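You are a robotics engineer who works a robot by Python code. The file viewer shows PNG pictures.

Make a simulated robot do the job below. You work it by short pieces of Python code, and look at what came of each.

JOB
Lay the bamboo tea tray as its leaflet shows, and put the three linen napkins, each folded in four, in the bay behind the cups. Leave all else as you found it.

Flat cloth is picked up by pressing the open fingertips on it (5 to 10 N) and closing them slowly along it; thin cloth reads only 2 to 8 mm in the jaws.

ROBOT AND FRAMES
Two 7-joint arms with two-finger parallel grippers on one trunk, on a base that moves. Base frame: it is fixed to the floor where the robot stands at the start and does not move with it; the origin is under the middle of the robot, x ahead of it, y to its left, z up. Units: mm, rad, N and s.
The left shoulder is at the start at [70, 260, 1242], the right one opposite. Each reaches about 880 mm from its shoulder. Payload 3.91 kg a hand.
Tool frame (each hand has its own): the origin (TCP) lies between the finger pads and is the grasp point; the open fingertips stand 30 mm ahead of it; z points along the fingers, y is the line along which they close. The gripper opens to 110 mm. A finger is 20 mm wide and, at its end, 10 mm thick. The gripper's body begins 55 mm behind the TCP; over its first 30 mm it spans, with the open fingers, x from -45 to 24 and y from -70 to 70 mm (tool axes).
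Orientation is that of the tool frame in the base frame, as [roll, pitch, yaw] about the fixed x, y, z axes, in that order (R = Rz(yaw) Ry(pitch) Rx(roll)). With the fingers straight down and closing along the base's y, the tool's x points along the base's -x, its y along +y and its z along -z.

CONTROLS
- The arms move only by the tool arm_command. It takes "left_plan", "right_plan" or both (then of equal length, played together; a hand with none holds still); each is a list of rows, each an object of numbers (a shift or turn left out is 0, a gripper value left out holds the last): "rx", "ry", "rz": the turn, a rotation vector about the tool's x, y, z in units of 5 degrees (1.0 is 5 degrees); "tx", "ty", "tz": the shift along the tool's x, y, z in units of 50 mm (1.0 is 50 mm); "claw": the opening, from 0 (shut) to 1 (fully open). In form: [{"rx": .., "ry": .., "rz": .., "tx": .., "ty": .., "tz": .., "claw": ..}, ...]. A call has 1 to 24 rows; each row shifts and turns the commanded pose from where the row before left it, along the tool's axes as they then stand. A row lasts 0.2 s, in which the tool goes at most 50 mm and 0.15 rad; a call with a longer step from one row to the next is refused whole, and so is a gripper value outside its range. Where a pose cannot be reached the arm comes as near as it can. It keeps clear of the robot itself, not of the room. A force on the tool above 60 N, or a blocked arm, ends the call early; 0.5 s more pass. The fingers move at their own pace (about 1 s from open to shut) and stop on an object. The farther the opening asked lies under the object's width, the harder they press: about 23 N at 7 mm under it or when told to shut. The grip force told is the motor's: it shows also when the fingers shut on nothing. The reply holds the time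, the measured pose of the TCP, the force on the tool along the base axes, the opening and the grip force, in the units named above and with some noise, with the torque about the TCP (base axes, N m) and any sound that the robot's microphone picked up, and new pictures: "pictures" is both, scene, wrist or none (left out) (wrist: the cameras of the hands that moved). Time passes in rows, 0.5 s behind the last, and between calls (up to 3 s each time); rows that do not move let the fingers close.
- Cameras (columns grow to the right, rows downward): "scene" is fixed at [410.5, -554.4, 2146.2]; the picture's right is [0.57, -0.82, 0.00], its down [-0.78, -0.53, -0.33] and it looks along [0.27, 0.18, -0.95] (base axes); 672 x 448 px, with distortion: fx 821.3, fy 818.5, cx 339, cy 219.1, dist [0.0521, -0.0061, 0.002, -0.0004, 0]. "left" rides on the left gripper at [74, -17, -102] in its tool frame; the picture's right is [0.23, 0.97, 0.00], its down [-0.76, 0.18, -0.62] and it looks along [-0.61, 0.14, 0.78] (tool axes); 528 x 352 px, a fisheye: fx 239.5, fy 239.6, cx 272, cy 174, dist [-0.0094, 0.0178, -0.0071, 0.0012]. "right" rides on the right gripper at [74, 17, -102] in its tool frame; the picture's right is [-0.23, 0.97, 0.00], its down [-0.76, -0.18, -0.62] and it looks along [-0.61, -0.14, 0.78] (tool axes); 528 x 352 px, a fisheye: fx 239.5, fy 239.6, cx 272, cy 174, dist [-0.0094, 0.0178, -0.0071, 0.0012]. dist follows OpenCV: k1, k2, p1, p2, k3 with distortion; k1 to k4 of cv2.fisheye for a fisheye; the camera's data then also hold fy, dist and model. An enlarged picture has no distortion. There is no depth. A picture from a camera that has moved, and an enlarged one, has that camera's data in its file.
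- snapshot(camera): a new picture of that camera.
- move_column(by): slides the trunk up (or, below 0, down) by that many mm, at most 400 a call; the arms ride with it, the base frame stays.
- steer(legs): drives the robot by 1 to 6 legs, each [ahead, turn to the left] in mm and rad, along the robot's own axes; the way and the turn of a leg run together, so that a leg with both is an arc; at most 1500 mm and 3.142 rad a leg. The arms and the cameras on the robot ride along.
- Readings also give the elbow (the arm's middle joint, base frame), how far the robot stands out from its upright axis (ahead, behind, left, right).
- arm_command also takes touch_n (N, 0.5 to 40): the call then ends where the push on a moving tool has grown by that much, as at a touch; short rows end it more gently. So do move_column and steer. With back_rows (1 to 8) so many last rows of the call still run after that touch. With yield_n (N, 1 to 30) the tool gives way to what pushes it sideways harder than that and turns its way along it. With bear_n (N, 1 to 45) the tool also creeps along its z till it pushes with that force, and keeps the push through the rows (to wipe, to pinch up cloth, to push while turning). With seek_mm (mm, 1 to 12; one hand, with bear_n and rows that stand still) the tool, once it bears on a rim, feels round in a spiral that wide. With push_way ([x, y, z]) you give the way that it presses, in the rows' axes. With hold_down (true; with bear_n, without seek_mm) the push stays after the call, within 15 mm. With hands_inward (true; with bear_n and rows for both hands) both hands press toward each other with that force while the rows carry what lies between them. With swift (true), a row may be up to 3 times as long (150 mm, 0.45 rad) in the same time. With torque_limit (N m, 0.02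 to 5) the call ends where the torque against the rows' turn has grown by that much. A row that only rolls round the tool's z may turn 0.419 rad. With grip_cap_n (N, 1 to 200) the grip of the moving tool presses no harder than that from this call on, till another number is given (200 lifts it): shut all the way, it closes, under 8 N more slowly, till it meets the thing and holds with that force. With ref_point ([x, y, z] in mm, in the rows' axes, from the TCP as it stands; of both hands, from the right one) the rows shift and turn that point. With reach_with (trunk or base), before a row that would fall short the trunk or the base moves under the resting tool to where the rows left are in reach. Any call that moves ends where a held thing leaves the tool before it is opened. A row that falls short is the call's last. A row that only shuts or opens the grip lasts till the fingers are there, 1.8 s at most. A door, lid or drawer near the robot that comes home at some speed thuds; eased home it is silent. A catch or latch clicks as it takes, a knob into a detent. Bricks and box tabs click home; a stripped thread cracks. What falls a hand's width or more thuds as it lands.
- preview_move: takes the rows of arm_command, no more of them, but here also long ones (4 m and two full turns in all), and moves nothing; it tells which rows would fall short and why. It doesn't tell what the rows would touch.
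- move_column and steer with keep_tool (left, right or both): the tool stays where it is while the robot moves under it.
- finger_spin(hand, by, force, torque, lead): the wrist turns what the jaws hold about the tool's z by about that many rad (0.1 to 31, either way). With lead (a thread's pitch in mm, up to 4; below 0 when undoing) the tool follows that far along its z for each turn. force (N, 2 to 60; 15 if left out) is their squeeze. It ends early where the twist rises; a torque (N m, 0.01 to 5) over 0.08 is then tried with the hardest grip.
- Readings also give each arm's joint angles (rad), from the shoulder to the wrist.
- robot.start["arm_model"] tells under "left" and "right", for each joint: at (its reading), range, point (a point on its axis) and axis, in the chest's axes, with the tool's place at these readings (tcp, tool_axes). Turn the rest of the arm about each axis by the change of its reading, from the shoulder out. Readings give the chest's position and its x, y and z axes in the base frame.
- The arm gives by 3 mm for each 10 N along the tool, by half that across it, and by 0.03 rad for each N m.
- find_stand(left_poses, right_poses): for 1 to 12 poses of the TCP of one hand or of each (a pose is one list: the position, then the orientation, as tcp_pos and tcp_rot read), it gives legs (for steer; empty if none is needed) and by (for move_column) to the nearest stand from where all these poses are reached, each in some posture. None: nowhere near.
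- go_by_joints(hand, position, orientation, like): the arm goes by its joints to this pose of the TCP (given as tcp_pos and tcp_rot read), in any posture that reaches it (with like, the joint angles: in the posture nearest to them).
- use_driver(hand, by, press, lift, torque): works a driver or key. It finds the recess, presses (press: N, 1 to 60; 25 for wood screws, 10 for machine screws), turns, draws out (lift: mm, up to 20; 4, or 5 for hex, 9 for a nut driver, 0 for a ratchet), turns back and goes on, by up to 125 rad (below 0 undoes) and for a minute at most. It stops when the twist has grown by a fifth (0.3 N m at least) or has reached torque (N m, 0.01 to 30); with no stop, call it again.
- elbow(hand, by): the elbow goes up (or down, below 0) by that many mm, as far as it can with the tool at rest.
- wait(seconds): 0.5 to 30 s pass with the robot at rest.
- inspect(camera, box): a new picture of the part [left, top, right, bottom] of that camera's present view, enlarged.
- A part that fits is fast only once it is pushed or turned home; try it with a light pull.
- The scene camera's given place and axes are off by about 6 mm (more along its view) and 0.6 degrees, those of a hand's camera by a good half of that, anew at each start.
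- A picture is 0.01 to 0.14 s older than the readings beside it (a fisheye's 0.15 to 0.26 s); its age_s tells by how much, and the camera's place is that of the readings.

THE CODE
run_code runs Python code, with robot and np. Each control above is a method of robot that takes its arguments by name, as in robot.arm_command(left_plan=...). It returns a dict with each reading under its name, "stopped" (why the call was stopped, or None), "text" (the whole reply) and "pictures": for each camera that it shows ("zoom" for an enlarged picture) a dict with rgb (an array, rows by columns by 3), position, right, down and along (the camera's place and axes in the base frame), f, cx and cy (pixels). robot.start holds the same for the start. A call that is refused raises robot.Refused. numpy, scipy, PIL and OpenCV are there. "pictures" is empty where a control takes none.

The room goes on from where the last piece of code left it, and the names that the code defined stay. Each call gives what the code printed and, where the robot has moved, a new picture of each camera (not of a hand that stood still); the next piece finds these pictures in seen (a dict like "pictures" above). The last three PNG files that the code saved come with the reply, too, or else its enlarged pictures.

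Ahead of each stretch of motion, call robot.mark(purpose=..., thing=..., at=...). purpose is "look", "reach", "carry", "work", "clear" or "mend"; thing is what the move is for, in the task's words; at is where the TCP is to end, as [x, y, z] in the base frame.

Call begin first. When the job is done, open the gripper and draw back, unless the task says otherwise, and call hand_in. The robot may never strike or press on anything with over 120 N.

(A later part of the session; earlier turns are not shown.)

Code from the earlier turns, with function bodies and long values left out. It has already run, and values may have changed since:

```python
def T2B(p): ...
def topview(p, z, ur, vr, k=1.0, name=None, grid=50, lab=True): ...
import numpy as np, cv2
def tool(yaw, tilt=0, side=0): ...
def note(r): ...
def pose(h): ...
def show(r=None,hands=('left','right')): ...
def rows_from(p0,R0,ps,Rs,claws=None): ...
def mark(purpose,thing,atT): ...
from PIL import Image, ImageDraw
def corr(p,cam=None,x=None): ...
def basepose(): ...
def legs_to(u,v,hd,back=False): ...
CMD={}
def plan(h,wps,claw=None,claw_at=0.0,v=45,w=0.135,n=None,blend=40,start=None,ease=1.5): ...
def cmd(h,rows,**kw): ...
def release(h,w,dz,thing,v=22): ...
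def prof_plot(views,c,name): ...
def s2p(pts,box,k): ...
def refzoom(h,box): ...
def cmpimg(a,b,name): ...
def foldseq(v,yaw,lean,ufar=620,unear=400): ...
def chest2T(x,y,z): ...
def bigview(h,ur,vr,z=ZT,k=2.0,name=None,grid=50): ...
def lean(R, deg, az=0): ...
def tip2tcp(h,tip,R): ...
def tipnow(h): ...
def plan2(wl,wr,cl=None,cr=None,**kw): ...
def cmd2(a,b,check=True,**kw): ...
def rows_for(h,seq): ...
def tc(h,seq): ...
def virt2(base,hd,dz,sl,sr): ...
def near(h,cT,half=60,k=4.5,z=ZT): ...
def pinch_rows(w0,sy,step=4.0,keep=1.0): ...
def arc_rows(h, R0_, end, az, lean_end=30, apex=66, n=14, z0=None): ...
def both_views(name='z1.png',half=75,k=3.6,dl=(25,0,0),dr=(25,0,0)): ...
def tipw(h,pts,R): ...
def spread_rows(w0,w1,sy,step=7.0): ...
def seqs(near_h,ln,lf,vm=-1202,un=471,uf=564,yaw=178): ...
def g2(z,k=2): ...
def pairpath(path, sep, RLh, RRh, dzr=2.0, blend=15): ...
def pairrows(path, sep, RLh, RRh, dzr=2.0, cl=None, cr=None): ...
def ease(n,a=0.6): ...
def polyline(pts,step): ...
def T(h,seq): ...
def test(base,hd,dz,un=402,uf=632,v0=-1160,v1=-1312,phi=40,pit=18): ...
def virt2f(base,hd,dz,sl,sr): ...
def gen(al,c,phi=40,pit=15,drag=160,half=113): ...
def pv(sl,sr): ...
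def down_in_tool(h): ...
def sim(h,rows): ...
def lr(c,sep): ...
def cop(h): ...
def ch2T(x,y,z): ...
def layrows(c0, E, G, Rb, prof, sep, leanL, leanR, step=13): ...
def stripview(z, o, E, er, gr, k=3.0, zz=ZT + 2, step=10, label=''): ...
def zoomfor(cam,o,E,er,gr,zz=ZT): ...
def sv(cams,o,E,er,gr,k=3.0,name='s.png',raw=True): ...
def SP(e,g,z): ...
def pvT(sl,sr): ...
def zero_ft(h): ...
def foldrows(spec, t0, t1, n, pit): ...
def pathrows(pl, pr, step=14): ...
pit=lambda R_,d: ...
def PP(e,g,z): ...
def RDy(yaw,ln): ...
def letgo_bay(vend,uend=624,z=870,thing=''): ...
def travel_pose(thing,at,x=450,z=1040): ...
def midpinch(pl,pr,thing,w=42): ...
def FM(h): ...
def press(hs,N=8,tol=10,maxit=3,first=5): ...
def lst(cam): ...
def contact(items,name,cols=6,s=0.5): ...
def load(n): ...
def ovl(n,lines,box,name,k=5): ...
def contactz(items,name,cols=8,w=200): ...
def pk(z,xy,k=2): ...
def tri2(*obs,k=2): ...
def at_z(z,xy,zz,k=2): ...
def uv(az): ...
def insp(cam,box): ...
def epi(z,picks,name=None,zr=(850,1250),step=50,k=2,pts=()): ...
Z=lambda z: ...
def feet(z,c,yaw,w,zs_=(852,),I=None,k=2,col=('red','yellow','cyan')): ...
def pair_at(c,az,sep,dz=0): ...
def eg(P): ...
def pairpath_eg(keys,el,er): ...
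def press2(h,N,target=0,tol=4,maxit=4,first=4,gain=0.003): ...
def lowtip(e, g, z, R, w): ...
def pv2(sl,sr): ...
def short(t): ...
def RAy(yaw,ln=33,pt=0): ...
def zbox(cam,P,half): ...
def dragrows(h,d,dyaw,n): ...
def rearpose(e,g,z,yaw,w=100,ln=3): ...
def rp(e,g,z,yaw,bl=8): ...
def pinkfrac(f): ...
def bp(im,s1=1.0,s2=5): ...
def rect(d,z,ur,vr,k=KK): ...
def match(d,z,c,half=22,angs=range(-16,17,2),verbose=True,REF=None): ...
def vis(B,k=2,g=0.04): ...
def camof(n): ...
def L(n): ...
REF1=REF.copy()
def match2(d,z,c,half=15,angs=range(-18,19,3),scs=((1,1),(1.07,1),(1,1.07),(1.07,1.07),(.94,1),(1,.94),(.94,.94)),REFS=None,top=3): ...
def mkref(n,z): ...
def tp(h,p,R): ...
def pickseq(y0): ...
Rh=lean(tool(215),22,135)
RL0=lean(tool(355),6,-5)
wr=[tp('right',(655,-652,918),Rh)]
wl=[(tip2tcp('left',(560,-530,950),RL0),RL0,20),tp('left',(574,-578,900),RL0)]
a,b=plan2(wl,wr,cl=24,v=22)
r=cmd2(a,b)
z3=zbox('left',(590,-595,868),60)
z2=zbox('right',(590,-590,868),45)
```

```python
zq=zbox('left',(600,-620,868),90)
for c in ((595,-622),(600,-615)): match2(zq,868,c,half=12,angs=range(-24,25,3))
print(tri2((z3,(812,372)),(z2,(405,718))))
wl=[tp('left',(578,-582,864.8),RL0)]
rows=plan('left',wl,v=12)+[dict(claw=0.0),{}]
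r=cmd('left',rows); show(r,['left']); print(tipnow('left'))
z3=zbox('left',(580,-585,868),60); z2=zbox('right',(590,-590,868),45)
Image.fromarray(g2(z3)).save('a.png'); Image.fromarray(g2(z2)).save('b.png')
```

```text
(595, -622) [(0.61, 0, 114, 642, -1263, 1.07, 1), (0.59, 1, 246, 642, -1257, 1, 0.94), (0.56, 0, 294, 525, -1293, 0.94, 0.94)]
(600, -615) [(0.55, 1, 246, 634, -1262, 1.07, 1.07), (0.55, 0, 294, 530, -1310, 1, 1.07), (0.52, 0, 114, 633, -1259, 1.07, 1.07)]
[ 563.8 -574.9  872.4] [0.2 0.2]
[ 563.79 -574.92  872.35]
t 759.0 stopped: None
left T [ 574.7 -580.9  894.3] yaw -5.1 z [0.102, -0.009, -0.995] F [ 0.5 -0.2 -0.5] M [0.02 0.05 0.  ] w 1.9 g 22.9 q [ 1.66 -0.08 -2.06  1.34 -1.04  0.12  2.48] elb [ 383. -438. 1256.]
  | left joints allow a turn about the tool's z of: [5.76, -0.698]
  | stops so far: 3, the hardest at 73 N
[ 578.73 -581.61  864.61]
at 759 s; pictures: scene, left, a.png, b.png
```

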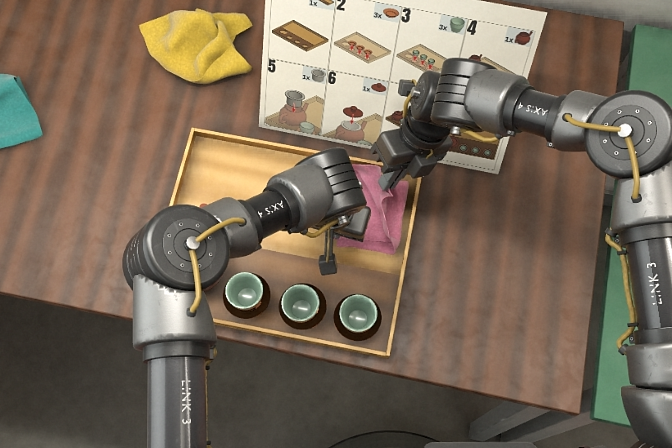

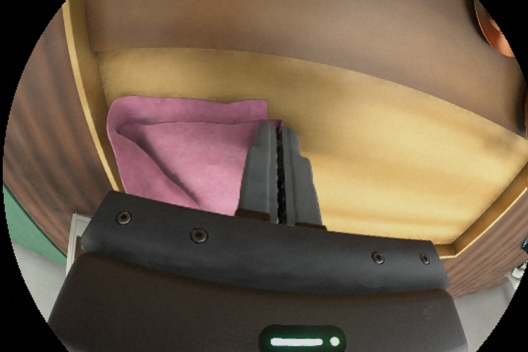

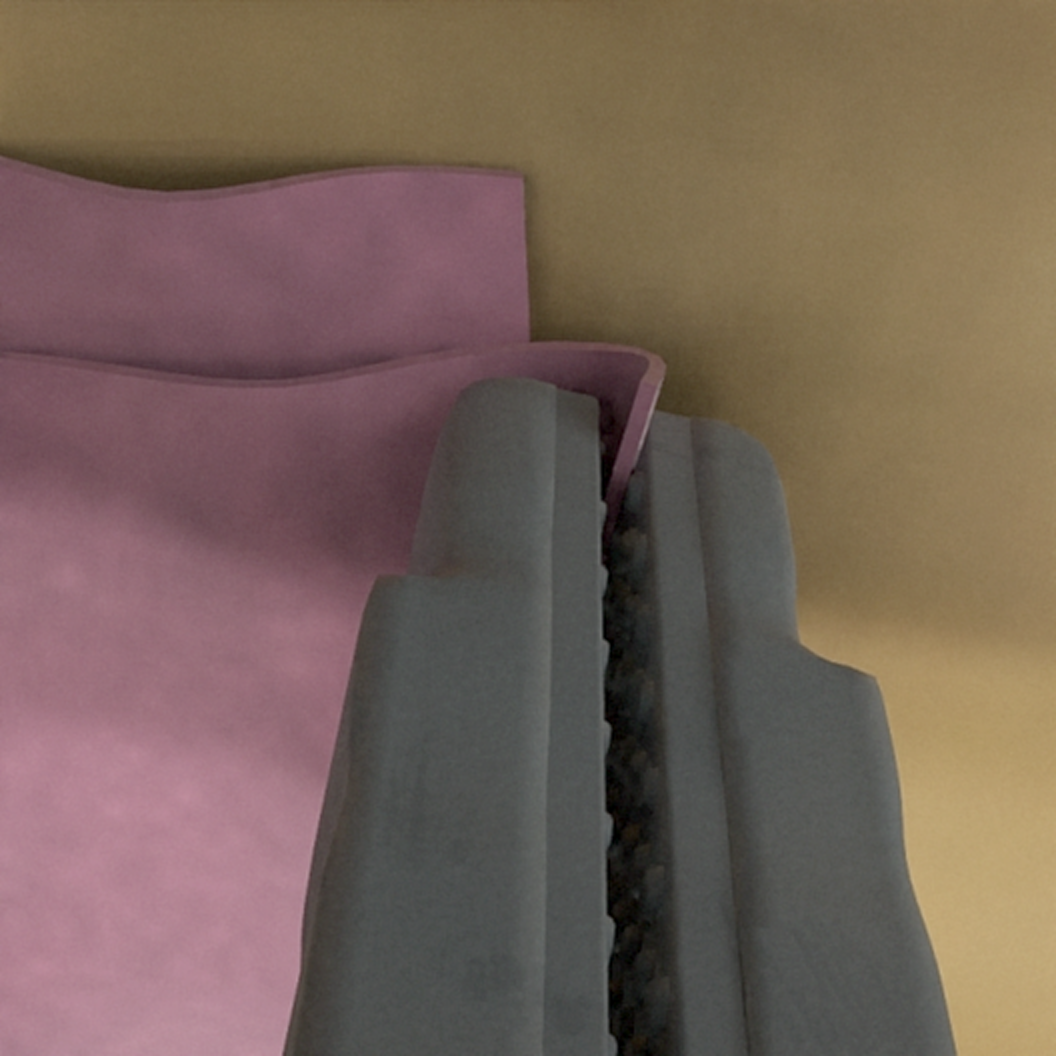

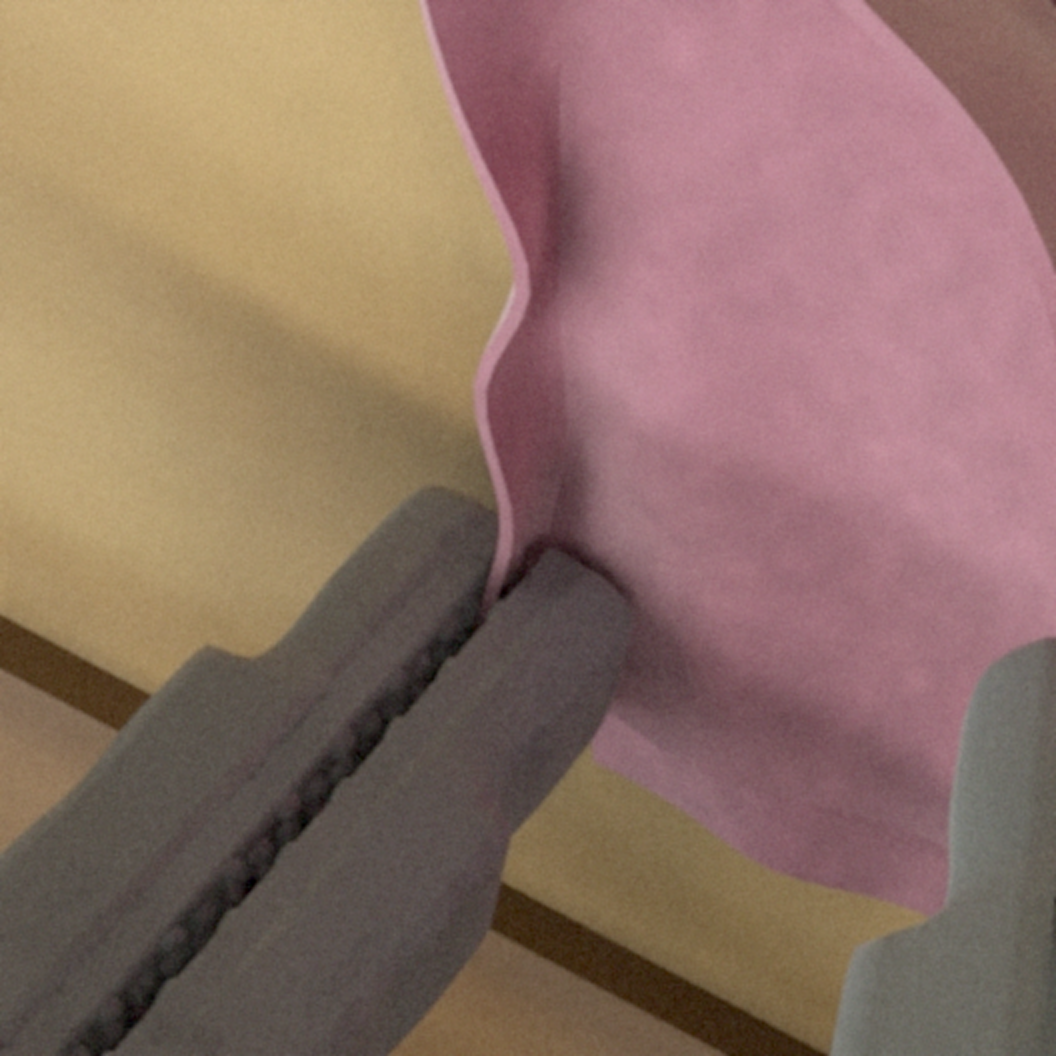

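```python
zq2=zbox('right',(610,-610,868),60)
topview(corr(zq),868,(540,700),(-700,-540),k=4,name='a.png',grid=20); topview(corr(zq2),868,(540,700),(-700,-540),k=4,name='b.png',grid=20)
for z_ in (866,869,872):
    for c in ((600,-612),(620,-605)): match2(zq2,z_,c,half=13,angs=range(-24,25,3))
```

```text
(600, -612) [(0.48, 0, 6, 639, -1266, 0.94, 0.94), (0.45, 1, 168, 527, -1276, 0.94, 1), (0.45, 1, 9, 641, -1267, 0.94, 1)]
(620, -605) [(0.48, 1, 15, 636, -1131, 0.94, 0.94), (0.48, 0, 81, 543, -1319, 1, 0.94), (0.47, 1, 111, 549, -1083, 1.07, 1.07)]
(600, -612) [(0.49, 0, 15, 639, -1284, 1.07, 1), (0.45, 1, 15, 635, -1247, 1, 0.94), (0.45, 0, 183, 529, -1314, 1.07, 1.07)]
(620, -605) [(0.5, 1, 15, 535, -1314, 1.07, 1), (0.49, 0, 81, 543, -1322, 1, 0.94), (0.47, 1, 270, 643, -1263, 0.94, 0.94)]
(600, -612) [(0.5, 0, 12, 637, -1285, 1.07, 1.07), (0.47, 0, 174, 529, -1310, 1, 1.07), (0.46, 1, 186, 529, -1310, 1, 1.07)]
(620, -605) [(0.54, 0, 87, 642, -1263, 0.94, 0.94), (0.53, 1, 267, 643, -1262, 0.94, 0.94), (0.51, 0, -9, 473, -1094, 0.94, 1)]
at 759 s; pictures: a.png, b.png
```

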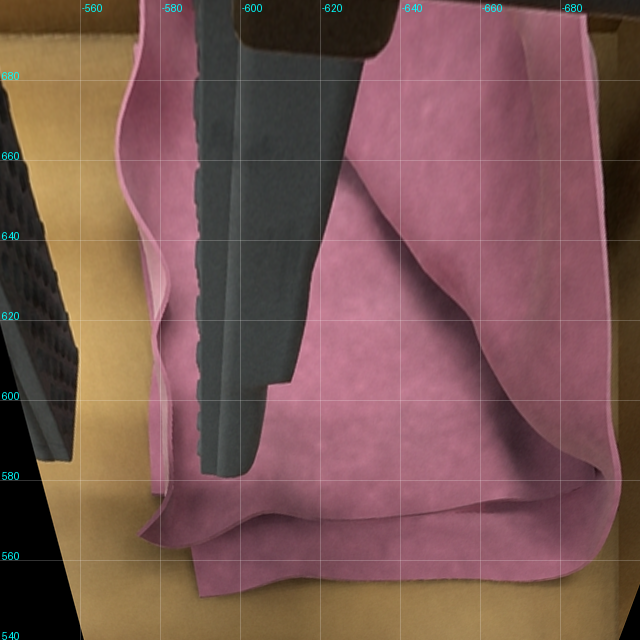

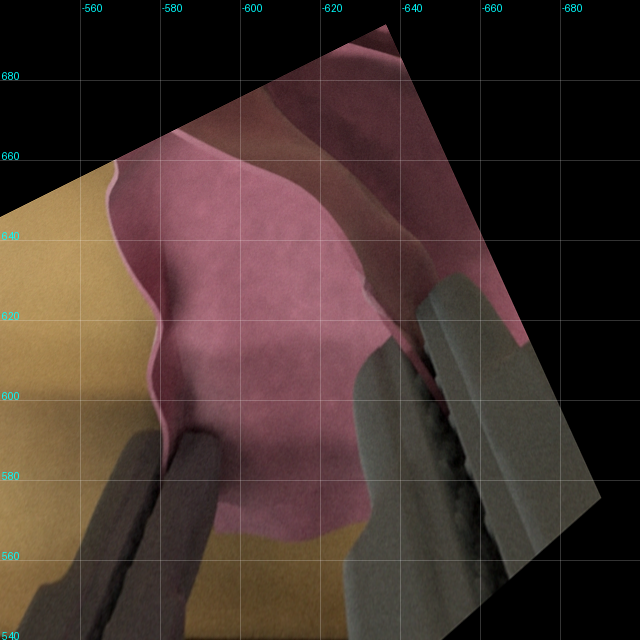

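```python
# mask the reference's rims, which gave false peaks
mm=cv2.erode((REF1!=0).astype(np.uint8),np.ones((9,9),np.uint8)); REF=REF1*mm
for z_ in (865,868):
    for c in ((596,-634),(600,-632)): match2(zq,z_,c,half=14,angs=range(-24,25,3))
```

```text
(596, -634) [(0.6, 0, -6, 431, -1143, 1.07, 1.07), (0.44, 1, 69, 446, -1248, 1, 1.07), (0.4, 1, 279, 435, -1288, 0.94, 0.94)]
(600, -632) [(0.62, 0, -6, 435, -1141, 1.07, 1.07), (0.47, 1, 69, 449, -1245, 1, 1.07), (0.43, 0, 78, 425, -1262, 1, 1.07)]
(596, -634) [(0.62, 0, -6, 433, -1143, 1.07, 1.07), (0.46, 1, 72, 446, -1245, 1, 1.07), (0.42, 0, 69, 469, -1215, 0.94, 1)]
(600, -632) [(0.62, 0, -6, 438, -1142, 1.07, 1.07), (0.41, 1, 87, 529, -1113, 1.07, 1.07), (0.4, 0, 204, 547, -1127, 1.07, 1.07)]
at 759 s; pictures: none, as the robot has not moved
```

```python
pl=[(tipnow('left'),pose('left')[1]),((570,-572,930),lean(tool(345),4,-5)),((555,-555,1020),tool(330)),((540,-540,1100),tool(318)),((533,-540,1165),tool(314))]
pr=[(tipnow('right'),pose('right')[1]),((665,-665,955),lean(tool(235),18,135)),((675,-680,1025),lean(tool(270),8,135)),((682,-690,1100),tool(300)),((682,-693,1165),tool(314))]
pl=[(np.array(p,float),R) for p,R in pl]; pr=[(np.array(p,float),R) for p,R in pr]
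a,b=pathrows(pl,pr,step=17); print(len(a),max(np.linalg.norm([x['rx'],x['ry'],x['rz']])*np.radians(5) for x in b))
print(robot.preview_move(left_plan=a,right_plan=b)['text'])
```

```text
19 0.12888105770862676
every row is in reach
at 759 s; pictures: scene
```

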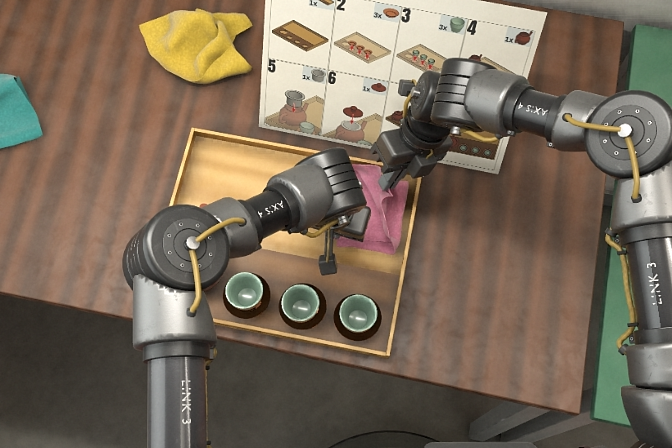

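```python
mark('carry','pink cloth',tip2tcp('right',pr[-1][0],pr[-1][1])); r=cmd2(a,b,check=False); print(np.linalg.norm(tipnow('left')-tipnow('right')))
z1=zbox('scene',(610,-615,1050),110); Image.fromarray(g2(z1)).save('a.png')
```

```text
t 763.5 stopped: None
left T [ 531.3 -540.3 1194.3] yaw -45.9 z [0.003, 0.003, -1.0] F [ 1.3 -1.2 -0.8] M [-0.03  0.    0.02] w 1.9 g 23.1 q [ 2.29  0.02 -2.04  1.44 -1.23  0.76  1.71] elb [ 296. -441. 1476.]
right T [ 681.9 -694.  1194.1] yaw -45.9 z [-0.0, 0.003, -1.0] F [-0.4  1.4 -0.1] M [-0.02  0.12 -0.04] w 2.3 g 23.3 q [ 2.29  0.09 -2.33  1.28 -1.14  0.87 -2.37] elb [ 522. -901. 1472.]
  | left joints allow a turn about the tool's z of: [5.061, -1.396]
  | right joints allow a turn about the tool's z of: [5.411, -0.698]
  | stops so far: 3, the hardest at 73 N
213.54869053691306
at 764 s; pictures: scene, right, left, a.png
```

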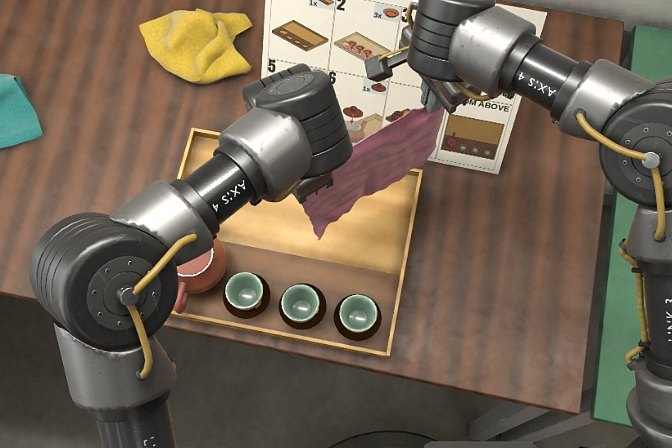

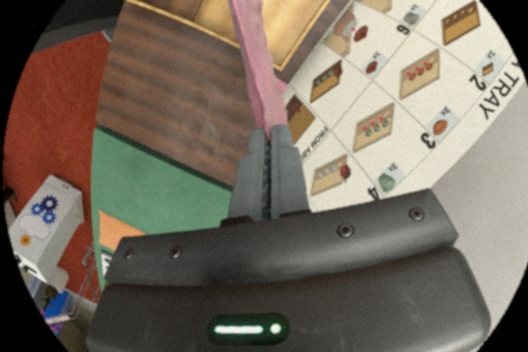

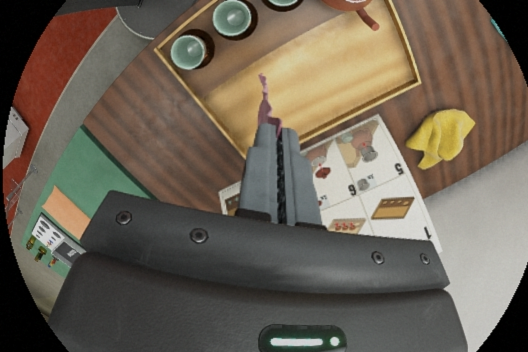

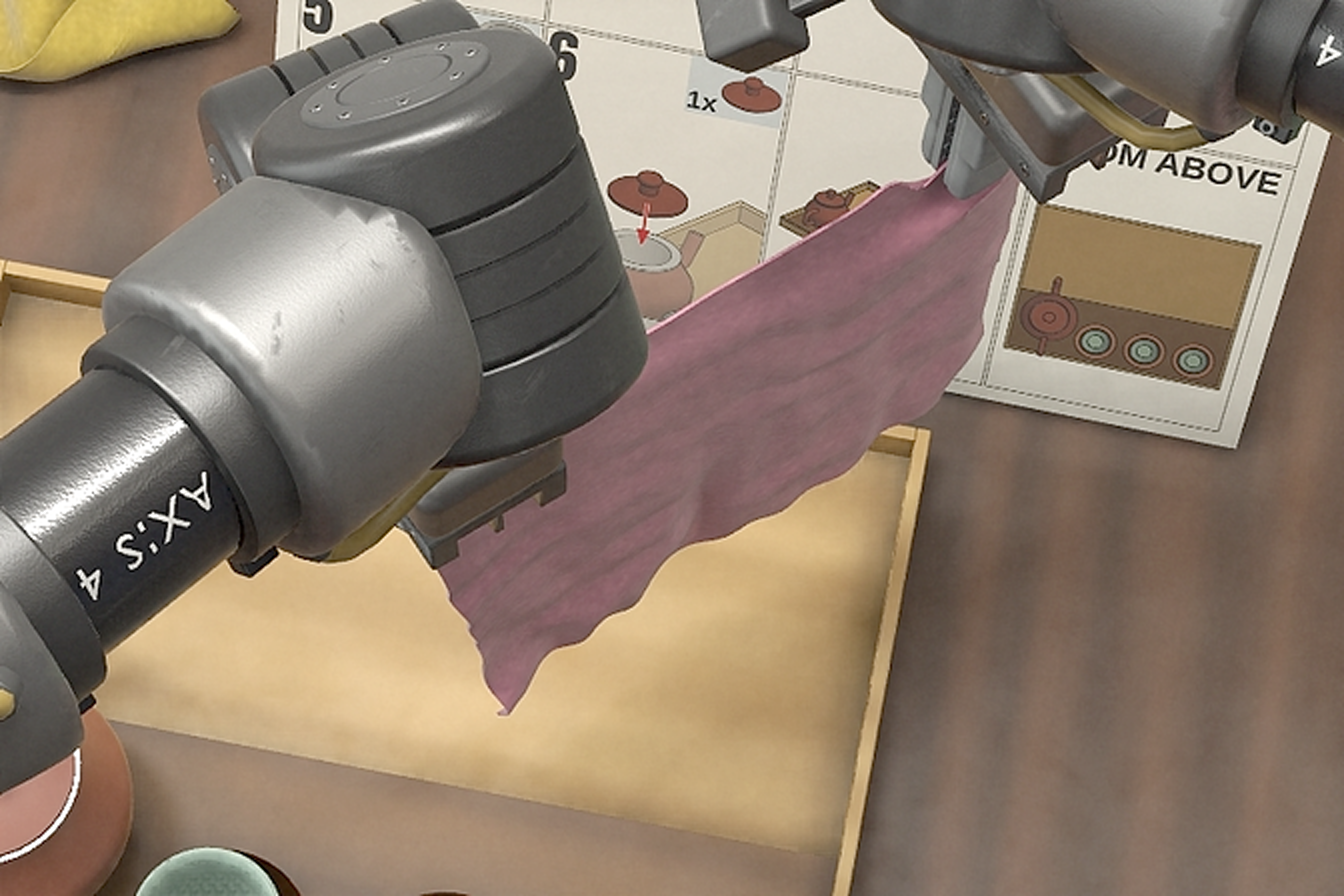

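```python
b0,hd=basepose(); SEP=210
def chpair(x,y,az,z,sep=SEP):
    c=ch2T(x,y,z); a=az+hd; return (c-uv(a)*sep/2,tool(a)),(c+uv(a)*sep/2,tool(a))
c0=(tipnow('left')+tipnow('right'))/2; d=c0-b0; x0=d@uv(hd); y0=d@uv(hd+90); az0=np.degrees(np.arctan2(*(tipnow('right')-tipnow('left'))[1::-1]))-hd; print(x0,y0,az0)
keys=[chpair(x0-5,y0-5,az0+3,1205,211),chpair(545,-75,az0+10,1235),chpair(510,-100,-53,1245),chpair(470,-125,-42,1245)]
pl=[(tipnow('left'),pose('left')[1])]+[k[0] for k in keys]; pr=[(tipnow('right'),pose('right')[1])]+[k[1] for k in keys]
a,b=pathrows(pl,pr,step=22); print(len(a)); print(robot.preview_move(left_plan=a,right_plan=b)['text'])
```

```text
568.4194584415432 -53.794030465444095 -71.22901273682332
10
every row is in reach
at 764 s; pictures: scene
```

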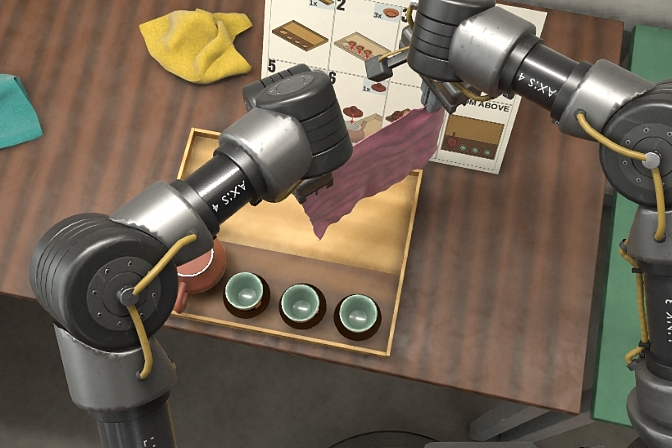

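```python
mark('carry','pink cloth',(630,-1090,895)); r=cmd2(a,b,check=False); print(r['stands out'])
print(legs_to(85,-1460,41,back=True))
z1=zbox('scene',(560,-750,1100),130); Image.fromarray(g2(z1)).save('a.png')
```

```text
t 766.8 stopped: None
left T [ 446.4 -693.5 1275.6] yaw -16.7 z [0.0, 0.002, -1.0] F [ 0.4 -0.3 -0.4] M [ 0.02  0.04 -0.05] w 1.9 g 22.9 q [ 2.5  -0.11 -1.74  1.58 -1.25  0.92  2.59] elb [ 257. -516. 1532.]
right T [ 649.4 -754.  1274.2] yaw -16.5 z [-0.0, -0.002, -1.0] F [0.2 0.  0.1] M [-0.01  0.06 -0.05] w 2.3 g 23.1 q [ 2.55  0.16 -2.45  1.46 -1.06  1.03 -2.86] elb [ 470. -956. 1537.]
  | left joints allow a turn about the tool's z of: [6.283, -0.349]
  | right joints allow a turn about the tool's z of: [5.934, -0.175]
  | stops so far: 3, the hardest at 73 N
[600.0, 280.0, 320.0, 380.0]
[[0.0, 1.1446074454041637], [-645.3654823038806, 0.0], [0.0, -0.8769935810445061]]
at 767 s; pictures: scene, right, left, a.png
```

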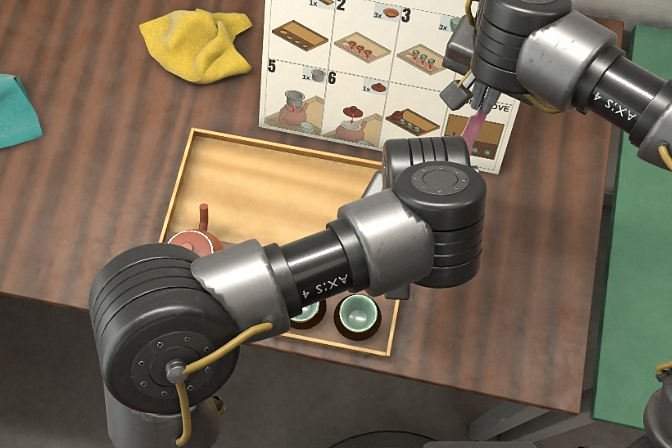

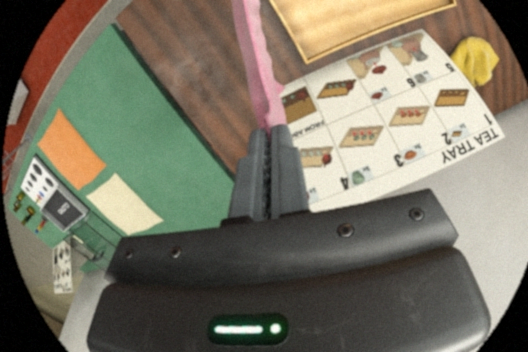

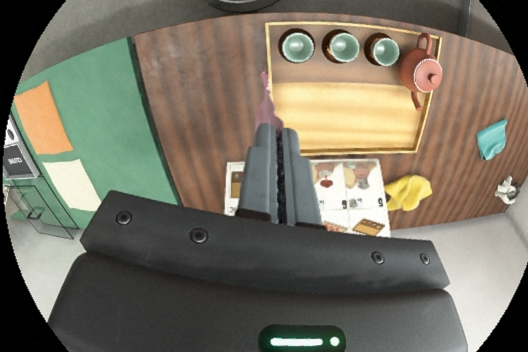

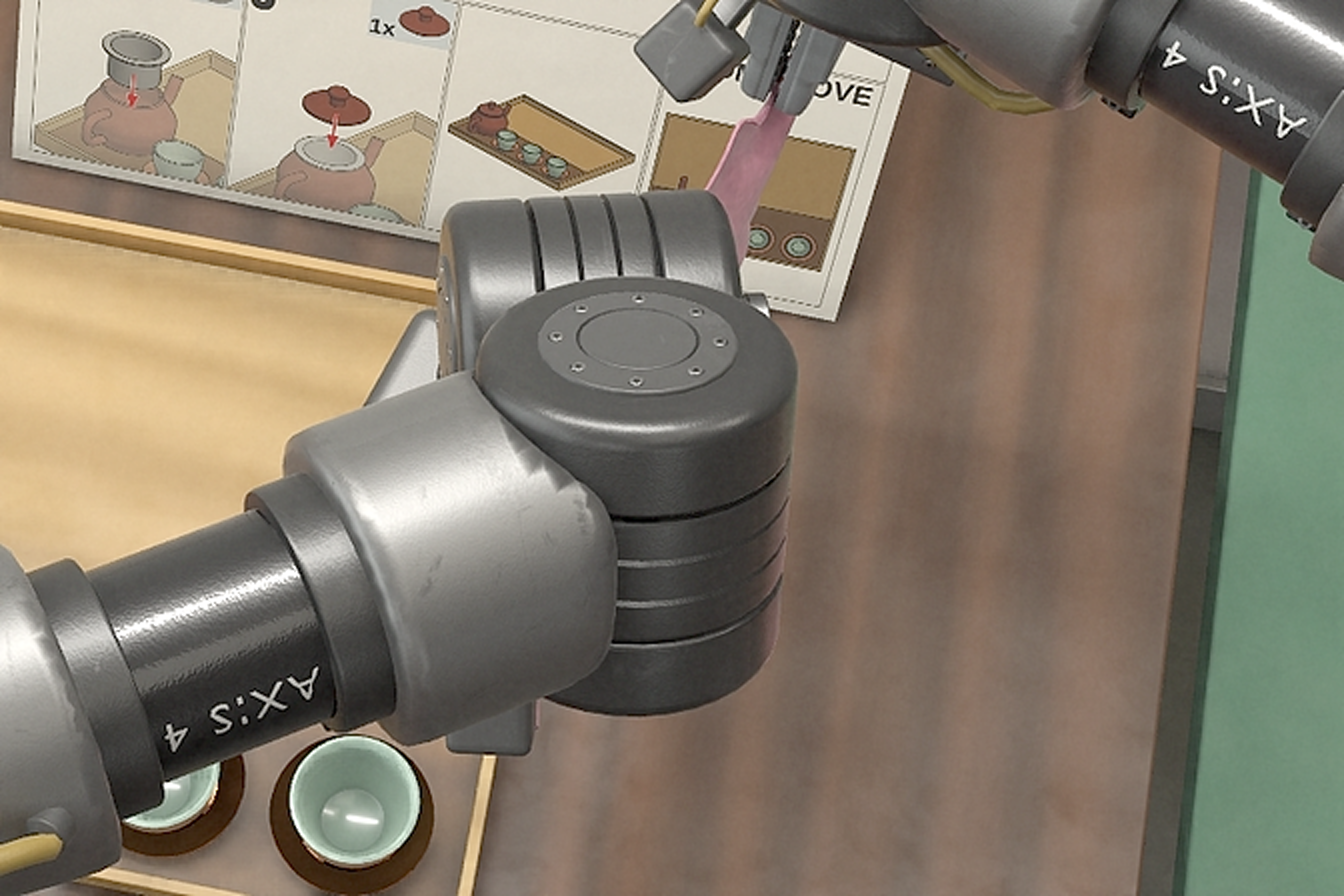

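```python
def layp(u0,sep,ln=20):
    K=((-1290,1200,0),(-1330,1115,0),(-1325,1075,0),(-1270,1000,.3),(-1200,950,.6),(-1130,895,.9),(-1085,860,1))
    return [tp('left',(u0-sep/2,v,z),lean(tool(0),ln*s,-90)) for v,z,s in K],[tp('right',(u0+sep/2,v,z),lean(tool(0),ln*s,-90)) for v,z,s in K]
for b,h_ in (((90,-1490),46),((70,-1510),44),((100,-1470),48)):
    for ln in (20,0): print(b,h_,ln,virt2f(b,h_,0,*layp(525,210,ln)))
```

```text
(90, -1490) 46 20 r:6, 7 joint 3, 7 at its end (1 is at the 28.0
(90, -1490) 46 0 OK
(70, -1510) 44 20 r:6, 7 joint 3, 7 at its end (1 is at the 67.0
(70, -1510) 44 0 r:7 joint 3 at its end (1 is at the sh 20.0
(100, -1470) 48 20 l:2 the arm would meet the robot's bod 22.0 | r:7 joint 3, 7 at its end (1 is at the 55.0
(100, -1470) 48 0 l:2 the arm would meet the robot's bod 22.0
at 769 s; pictures: scene
```

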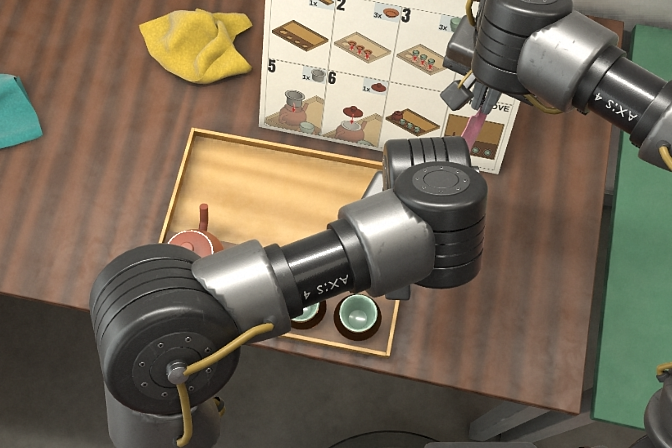

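```python
def layp(u0,sep,ln=0,fw=10):
    K=((-1290,1200,0),(-1322,1115,0),(-1318,1075,0),(-1270,1000,.3),(-1200,950,.6),(-1130,895,.9),(-1088,860,1))
    return [tp('left',(u0-sep/2,v,z),lean(tool(0),ln*s,-90)) for v,z,s in K],[tp('right',(u0+sep/2,v,z),lean(lean(tool(-3),ln*s,-90),fw*s,10)) for v,z,s in K]
for b,h_ in (((85,-1480),44),((75,-1460),44),((85,-1460),41),((85,-1490),47)):
    res=[]
    for du,dv,dh in ((0,0,0),(20,0,0),(-20,0,0),(0,20,0),(0,-20,0),(0,0,2),(0,0,-2)):
        res.append(virt2f((b[0]+du,b[1]+dv),h_+dh,0,*layp(525,210))[:28])
    print(b,h_,res)
```

```text
(85, -1480) 44 ['OK', 'OK', 'OK', 'OK', 'OK', 'OK', 'OK']
(75, -1460) 44 ['OK', 'OK', 'l:1, 2 the arm would meet th', 'l:1, 2 the arm would meet th', 'OK', 'l:1, 2 the arm would meet th', 'OK']
(85, -1460) 41 ['OK', 'OK', 'OK', 'OK', 'OK', 'OK', 'OK']
(85, -1490) 47 ['OK', 'OK', 'l:1 the arm would meet the r', 'OK', 'OK', 'OK', 'OK']
at 769 s; pictures: scene
```

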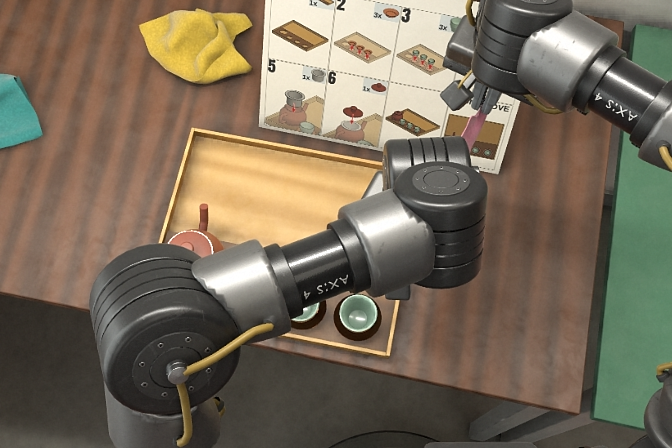

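```python
r=note(robot.steer(legs=legs_to(95,-1468,43.5,back=True))); CMD.clear(); show(r); print(basepose(), tipnow('left'),tipnow('right'))
```

```text
t 776.9 stopped: stopped in leg 2: the robot was blocked (the scanner: something stands in the base's way); the commanded pose is now the measured one
left T [ 114.1 -524.9 1276.2] yaw 50.0 z [0.006, -0.003, -1.0] F [ 0.3  0.2 -0.7] M [-0.01  0.02 -0.04] w 1.9 g 23.2 q [ 2.5  -0.1  -1.73  1.58 -1.25  0.92  2.6 ] elb [-127. -626. 1532.]
right T [ 251.6 -363.2 1274. ] yaw 50.2 z [0.001, 0.002, -1.0] F [ 0.3  0.3 -0.2] M [-0.05  0.06 -0.04] w 2.3 g 23.8 q [ 2.55  0.16 -2.45  1.46 -1.06  1.02 -2.86] elb [ 365. -609. 1537.]
  | stops so far: 4, the hardest at 73 N
  | stopped in leg 2: the robot was blocked (the scanner: something stands in the base's way); the commanded pose is now the measured one
(array([  74.76, -917.77, 1236.5 ]), np.float64(91.97342979496092)) [ 115.32 -525.43 1246.35] [ 251.76 -362.35 1245.  ]
at 777 s; pictures: scene, right, left
```

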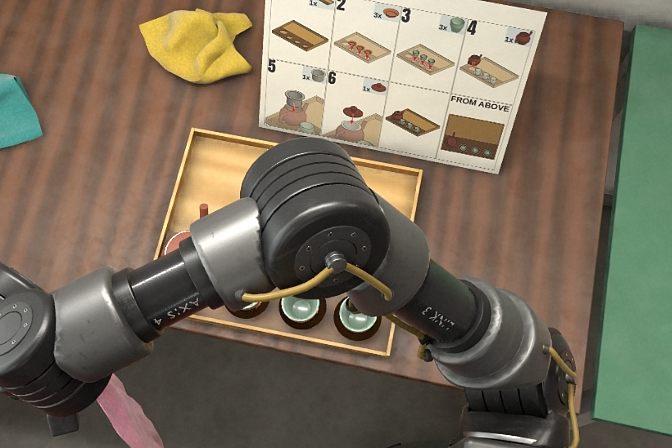

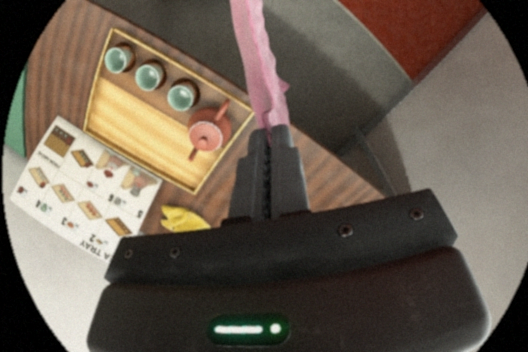

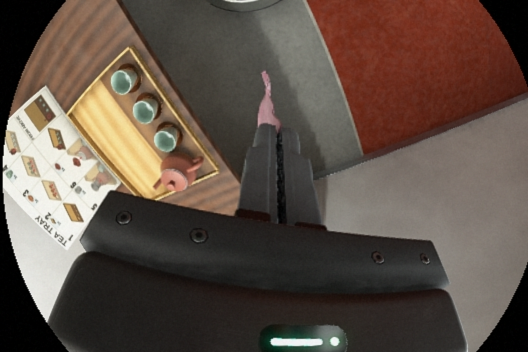

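```python
print(r['text'])
d=load('000_scene'); d['cam']='scene'
for z_ in (0,): topview(corr(d),z_,(-100,900),(-1500,-500),k=0.9,name='a.png',grid=100)
ps=dict(robot.snapshot(camera='scene')['pictures']['scene'],cam='scene')
Image.fromarray(g2(d)).save('b.png')
```

```text
time: 776.9
left_tcp_pos: [313.2, -436.4, 1276.2]
left_tcp_rot: [-3.135, 0.002, -1.861]
left_force: [0.2, 0.3, -0.7]
left_moment: [-0.02, 0.01, -0.04]
left_grip_width: 1.9
left_grip_force: 23.2
left_joint angles: [2.496, -0.101, -1.731, 1.581, -1.253, 0.916, 2.601]
left_elbow: [132.0, -625.0, 1532.0]
right_tcp_pos: [375.2, -233.4, 1274.0]
right_tcp_rot: [-3.142, 0.002, -1.857]
right_force: [0.2, 0.4, -0.2]
right_moment: [-0.07, 0.03, -0.04]
right_grip_width: 2.3
right_grip_force: 23.8
right_joint angles: [2.553, 0.159, -2.454, 1.463, -1.061, 1.023, -2.861]
right_elbow: [577.0, -414.0, 1537.0]
trunk travel left (down, up): [-747.0, 193.0]
robot x, y, heading: [430.8, -814.4, 2.011]
stands out: [600.0, 280.0, 320.0, 380.0]
chest position: [433.1, -812.6, 1236.5]
chest axes: [[-0.4285, 0.9035, -0.0001], [-0.9035, -0.4285, 0.0001], [0.0, 0.0002, 1.0]]
stops so far: 4, the hardest at 73 N
stopped in leg 2: the robot was blocked (the scanner: something stands in the base's way); the commanded pose is now the measured one
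at 777 s; pictures: a.png, b.png
```

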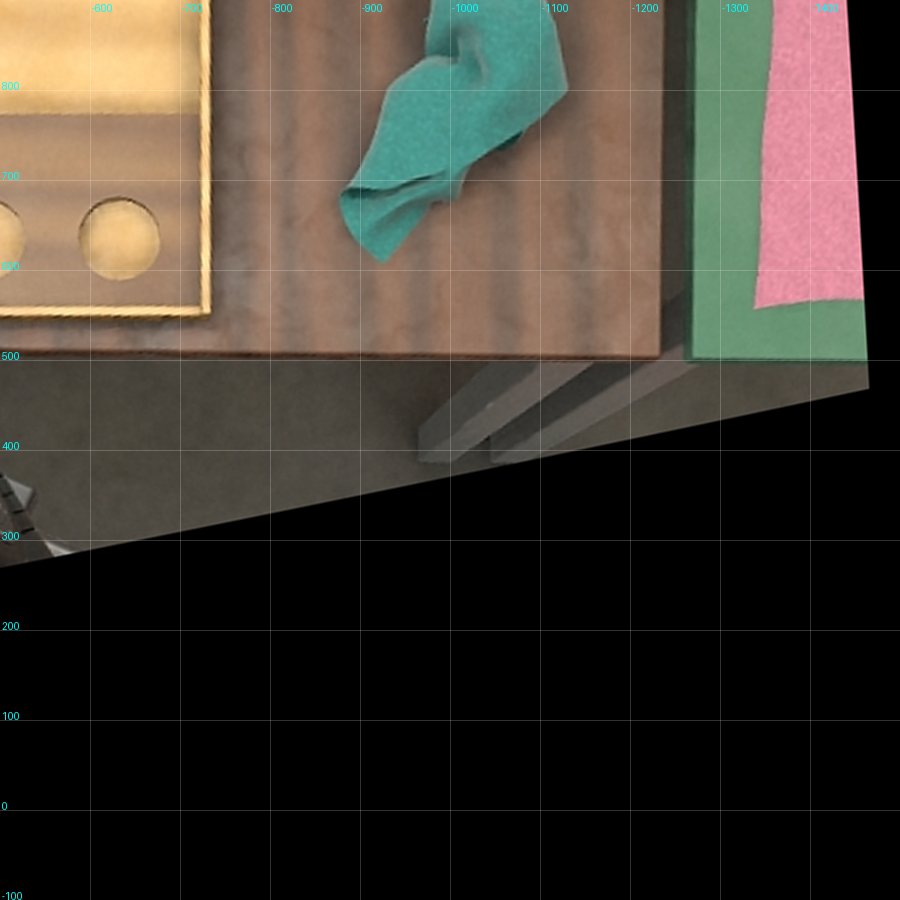

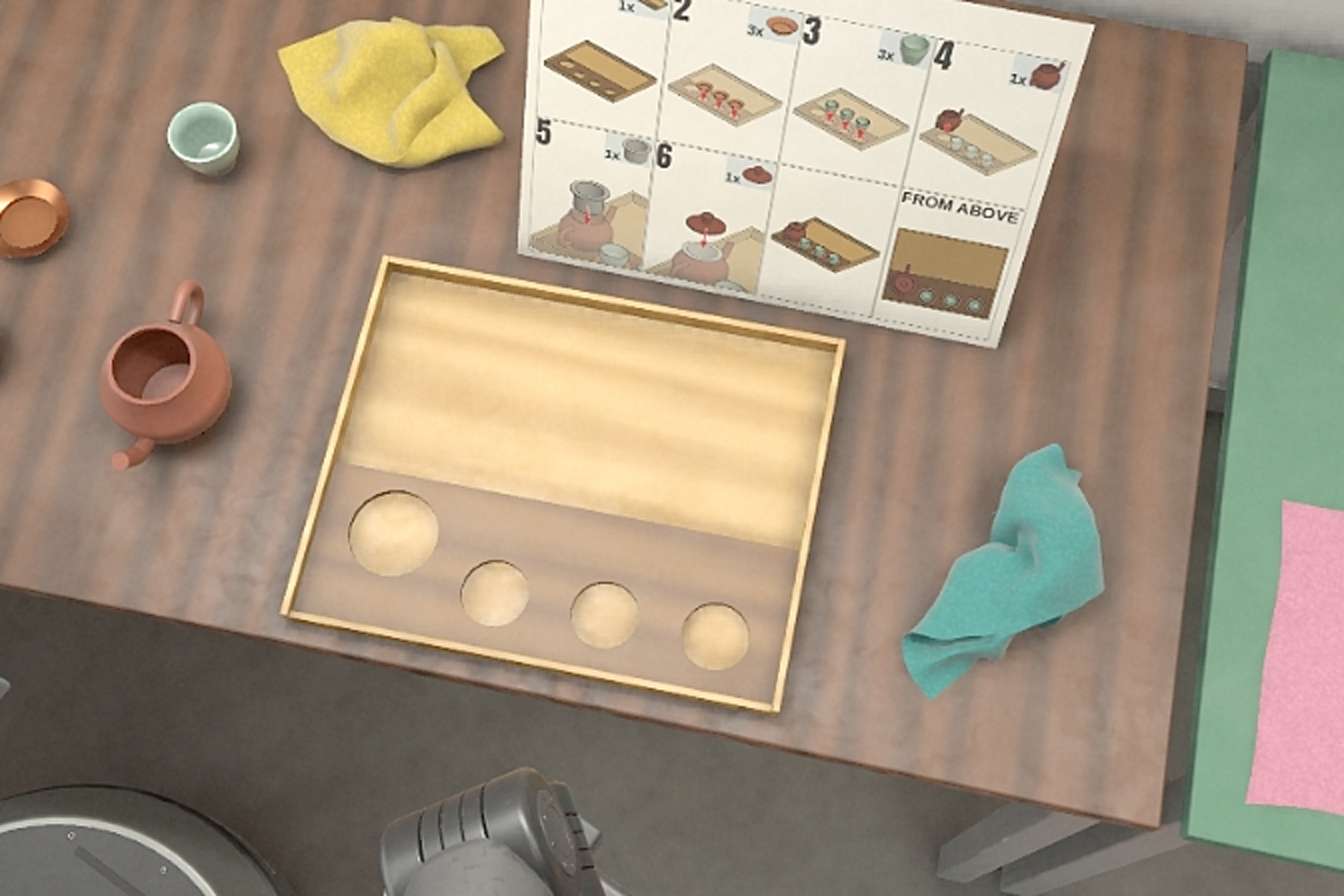

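```python
legs=[[0.,float(np.radians(-18))],[-560.,float(np.radians(35))],[0.,float(np.radians(43.5-109))]]
r=note(robot.steer(legs=legs)); CMD.clear(); show(r); print(basepose(), tipnow('left'),tipnow('right'))
```

```text
t 779.1 stopped: stopped in leg 1: the robot was blocked (the scanner: something stands in the base's way); the commanded pose is now the measured one
left T [ 118.3 -525.3 1276.2] yaw 49.4 z [0.006, -0.003, -1.0] F [ 0.3  0.2 -0.7] M [-0.02  0.01 -0.05] w 1.9 g 23.7 q [ 2.5  -0.1  -1.73  1.58 -1.25  0.92  2.6 ] elb [-124. -624. 1532.]
right T [ 257.6 -365.1 1273.9] yaw 49.5 z [0.001, 0.002, -1.0] F [ 0.3  0.3 -0.2] M [-0.07  0.05 -0.05] w 2.3 g 22.9 q [ 2.55  0.16 -2.45  1.46 -1.06  1.02 -2.86] elb [ 368. -613. 1537.]
  | stops so far: 5, the hardest at 73 N
  | stopped in leg 1: the robot was blocked (the scanner: something stands in the base's way); the commanded pose is now the measured one
(array([  74.67, -917.73, 1236.5 ]), np.float64(91.34552869508755)) [ 119.5  -525.82 1246.35] [ 257.69 -364.26 1244.9 ]
at 779 s; pictures: scene, right, left
```

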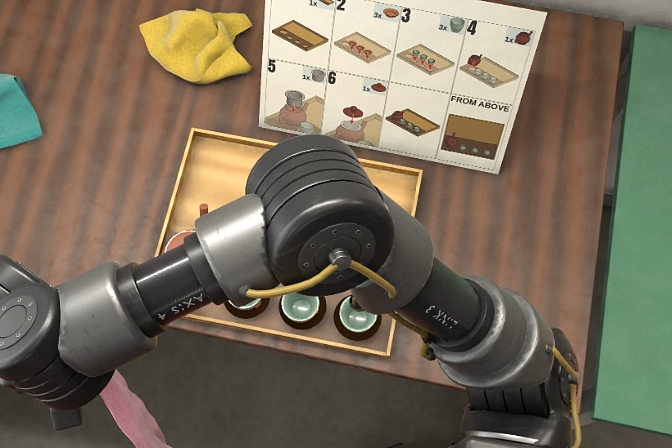

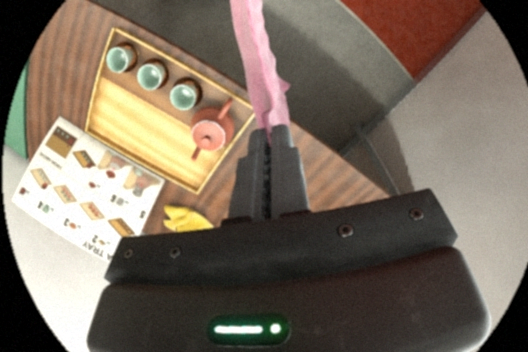

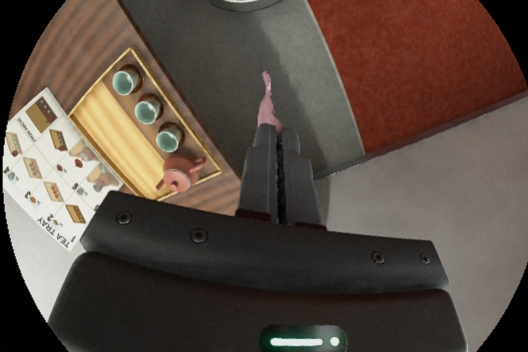

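```python
legs=[[110.,0.],[0.,float(np.radians(71-91.3))],[-675.,float(np.radians(40))],[0.,float(np.radians(43.5-111))]]
r=note(robot.steer(legs=legs)); CMD.clear(); show(r); print(basepose(), tipnow('left'),tipnow('right'))
```

```text
t 788.3 stopped: None
left T [  403.8 -1244.   1276.5] yaw 1.4 z [0.002, -0.007, -1.0] F [ 0.3 -0.  -0.6] M [-0.    0.02  0.01] w 1.9 g 23.1 q [ 2.5  -0.1  -1.73  1.58 -1.25  0.92  2.59] elb [  167. -1132.  1532.]
right T [  615.7 -1239.   1273.4] yaw 2.2 z [-0.0, 0.0, -1.0] F [ 0.5  0.1 -0.3] M [-0.02  0.1   0.01] w 2.3 g 22.9 q [ 2.55  0.16 -2.45  1.46 -1.06  1.02 -2.86] elb [  507. -1487.  1537.]
  | stops so far: 5, the hardest at 73 N
(array([   84.15, -1476.45,  1236.5 ]), np.float64(43.75800825236352)) [  404.83 -1244.61  1246.65] [  615.74 -1238.19  1244.4 ]
at 788 s; pictures: scene, right, left
```

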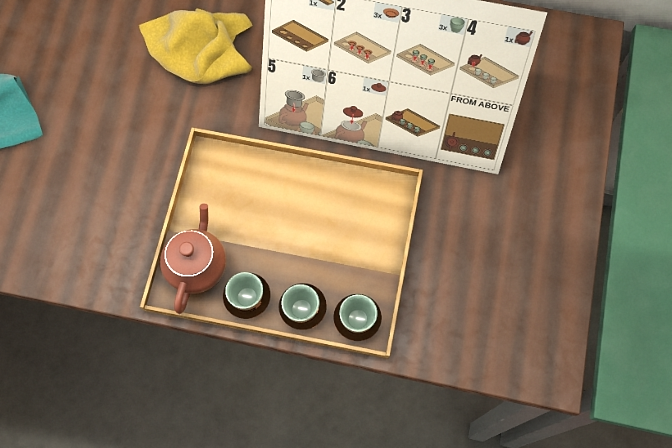

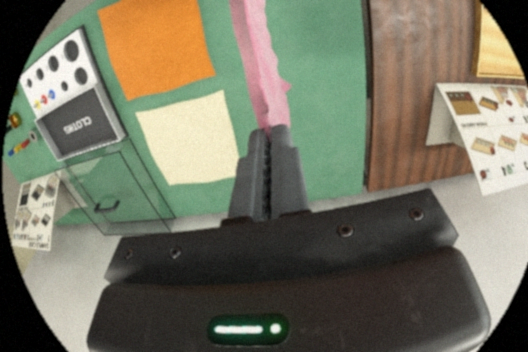

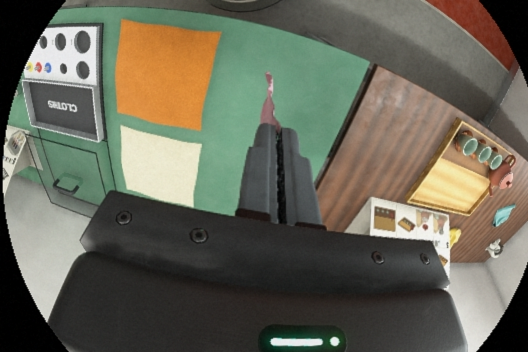

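```python
K=((-1300,1180,0),(-1326,1125,0),(-1324,1088,0),(-1292,1062,.1),(-1200,972,.5),(-1128,900,.9),(-1089,859.5,1))
az=-1.5
pl=[(tipnow('left'),pose('left')[1])]+[(np.array([525,v,z])-uv(az)*105.5,tool(az)) for v,z,s in K]
pr=[(tipnow('right'),pose('right')[1])]+[(np.array([525,v,z])+uv(az)*105.5,lean(tool(az-2),8*s,5)) for v,z,s in K]
a,b=pathrows(pl,pr,step=21.5); print(len(a)); print(robot.preview_move(left_plan=a[:24],right_plan=b[:24])['text'])
```

```text
25
every row is in reach
at 790 s; pictures: scene
```

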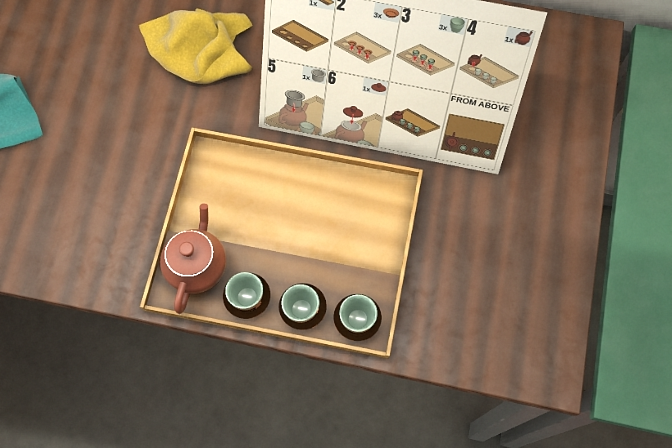

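```python
a,b=pathrows(pl[:3],pr[:3],step=24)
mark('carry','pink cloth',tip2tcp('right',pr[-1][0],pr[-1][1])); r=cmd2(a,b)
z3=zbox('left',(415,-1326,900),40); z2=zbox('right',(420,-1326,900),50)
epi(z3,[],'a.png',pts=[(410,-1326,z) for z in (852,880,910)]); epi(z2,[],'b.png',pts=[(410,-1326,z) for z in (852,880,910)])
```

```text
t 792.0 stopped: None
left T [  419.2 -1323.2  1154.6] yaw -1.3 z [-0.002, -0.004, -1.0] F [ 0.3  0.2 -0.6] M [-0.03  0.03  0.02] w 1.9 g 23.0 q [ 2.27 -0.28 -1.66  1.7  -1.16  0.63  2.86] elb [  244. -1148.  1464.]
right T [  630.7 -1329.6  1154. ] yaw -3.5 z [0.0, 0.002, -1.0] F [ 0.4  0.2 -0.2] M [-0.04  0.07  0.01] w 2.3 g 23.3 q [ 2.38  0.55 -2.24  1.9  -1.18  0.58 -2.65] elb [  612. -1574.  1467.]
  | left joints allow a turn about the tool's z of: [0.698, -0.175]
  | right joints allow a turn about the tool's z of: [5.585, -0.349]
  | stops so far: 5, the hardest at 73 N
at 792 s; pictures: scene, right, left, a.png, b.png
```

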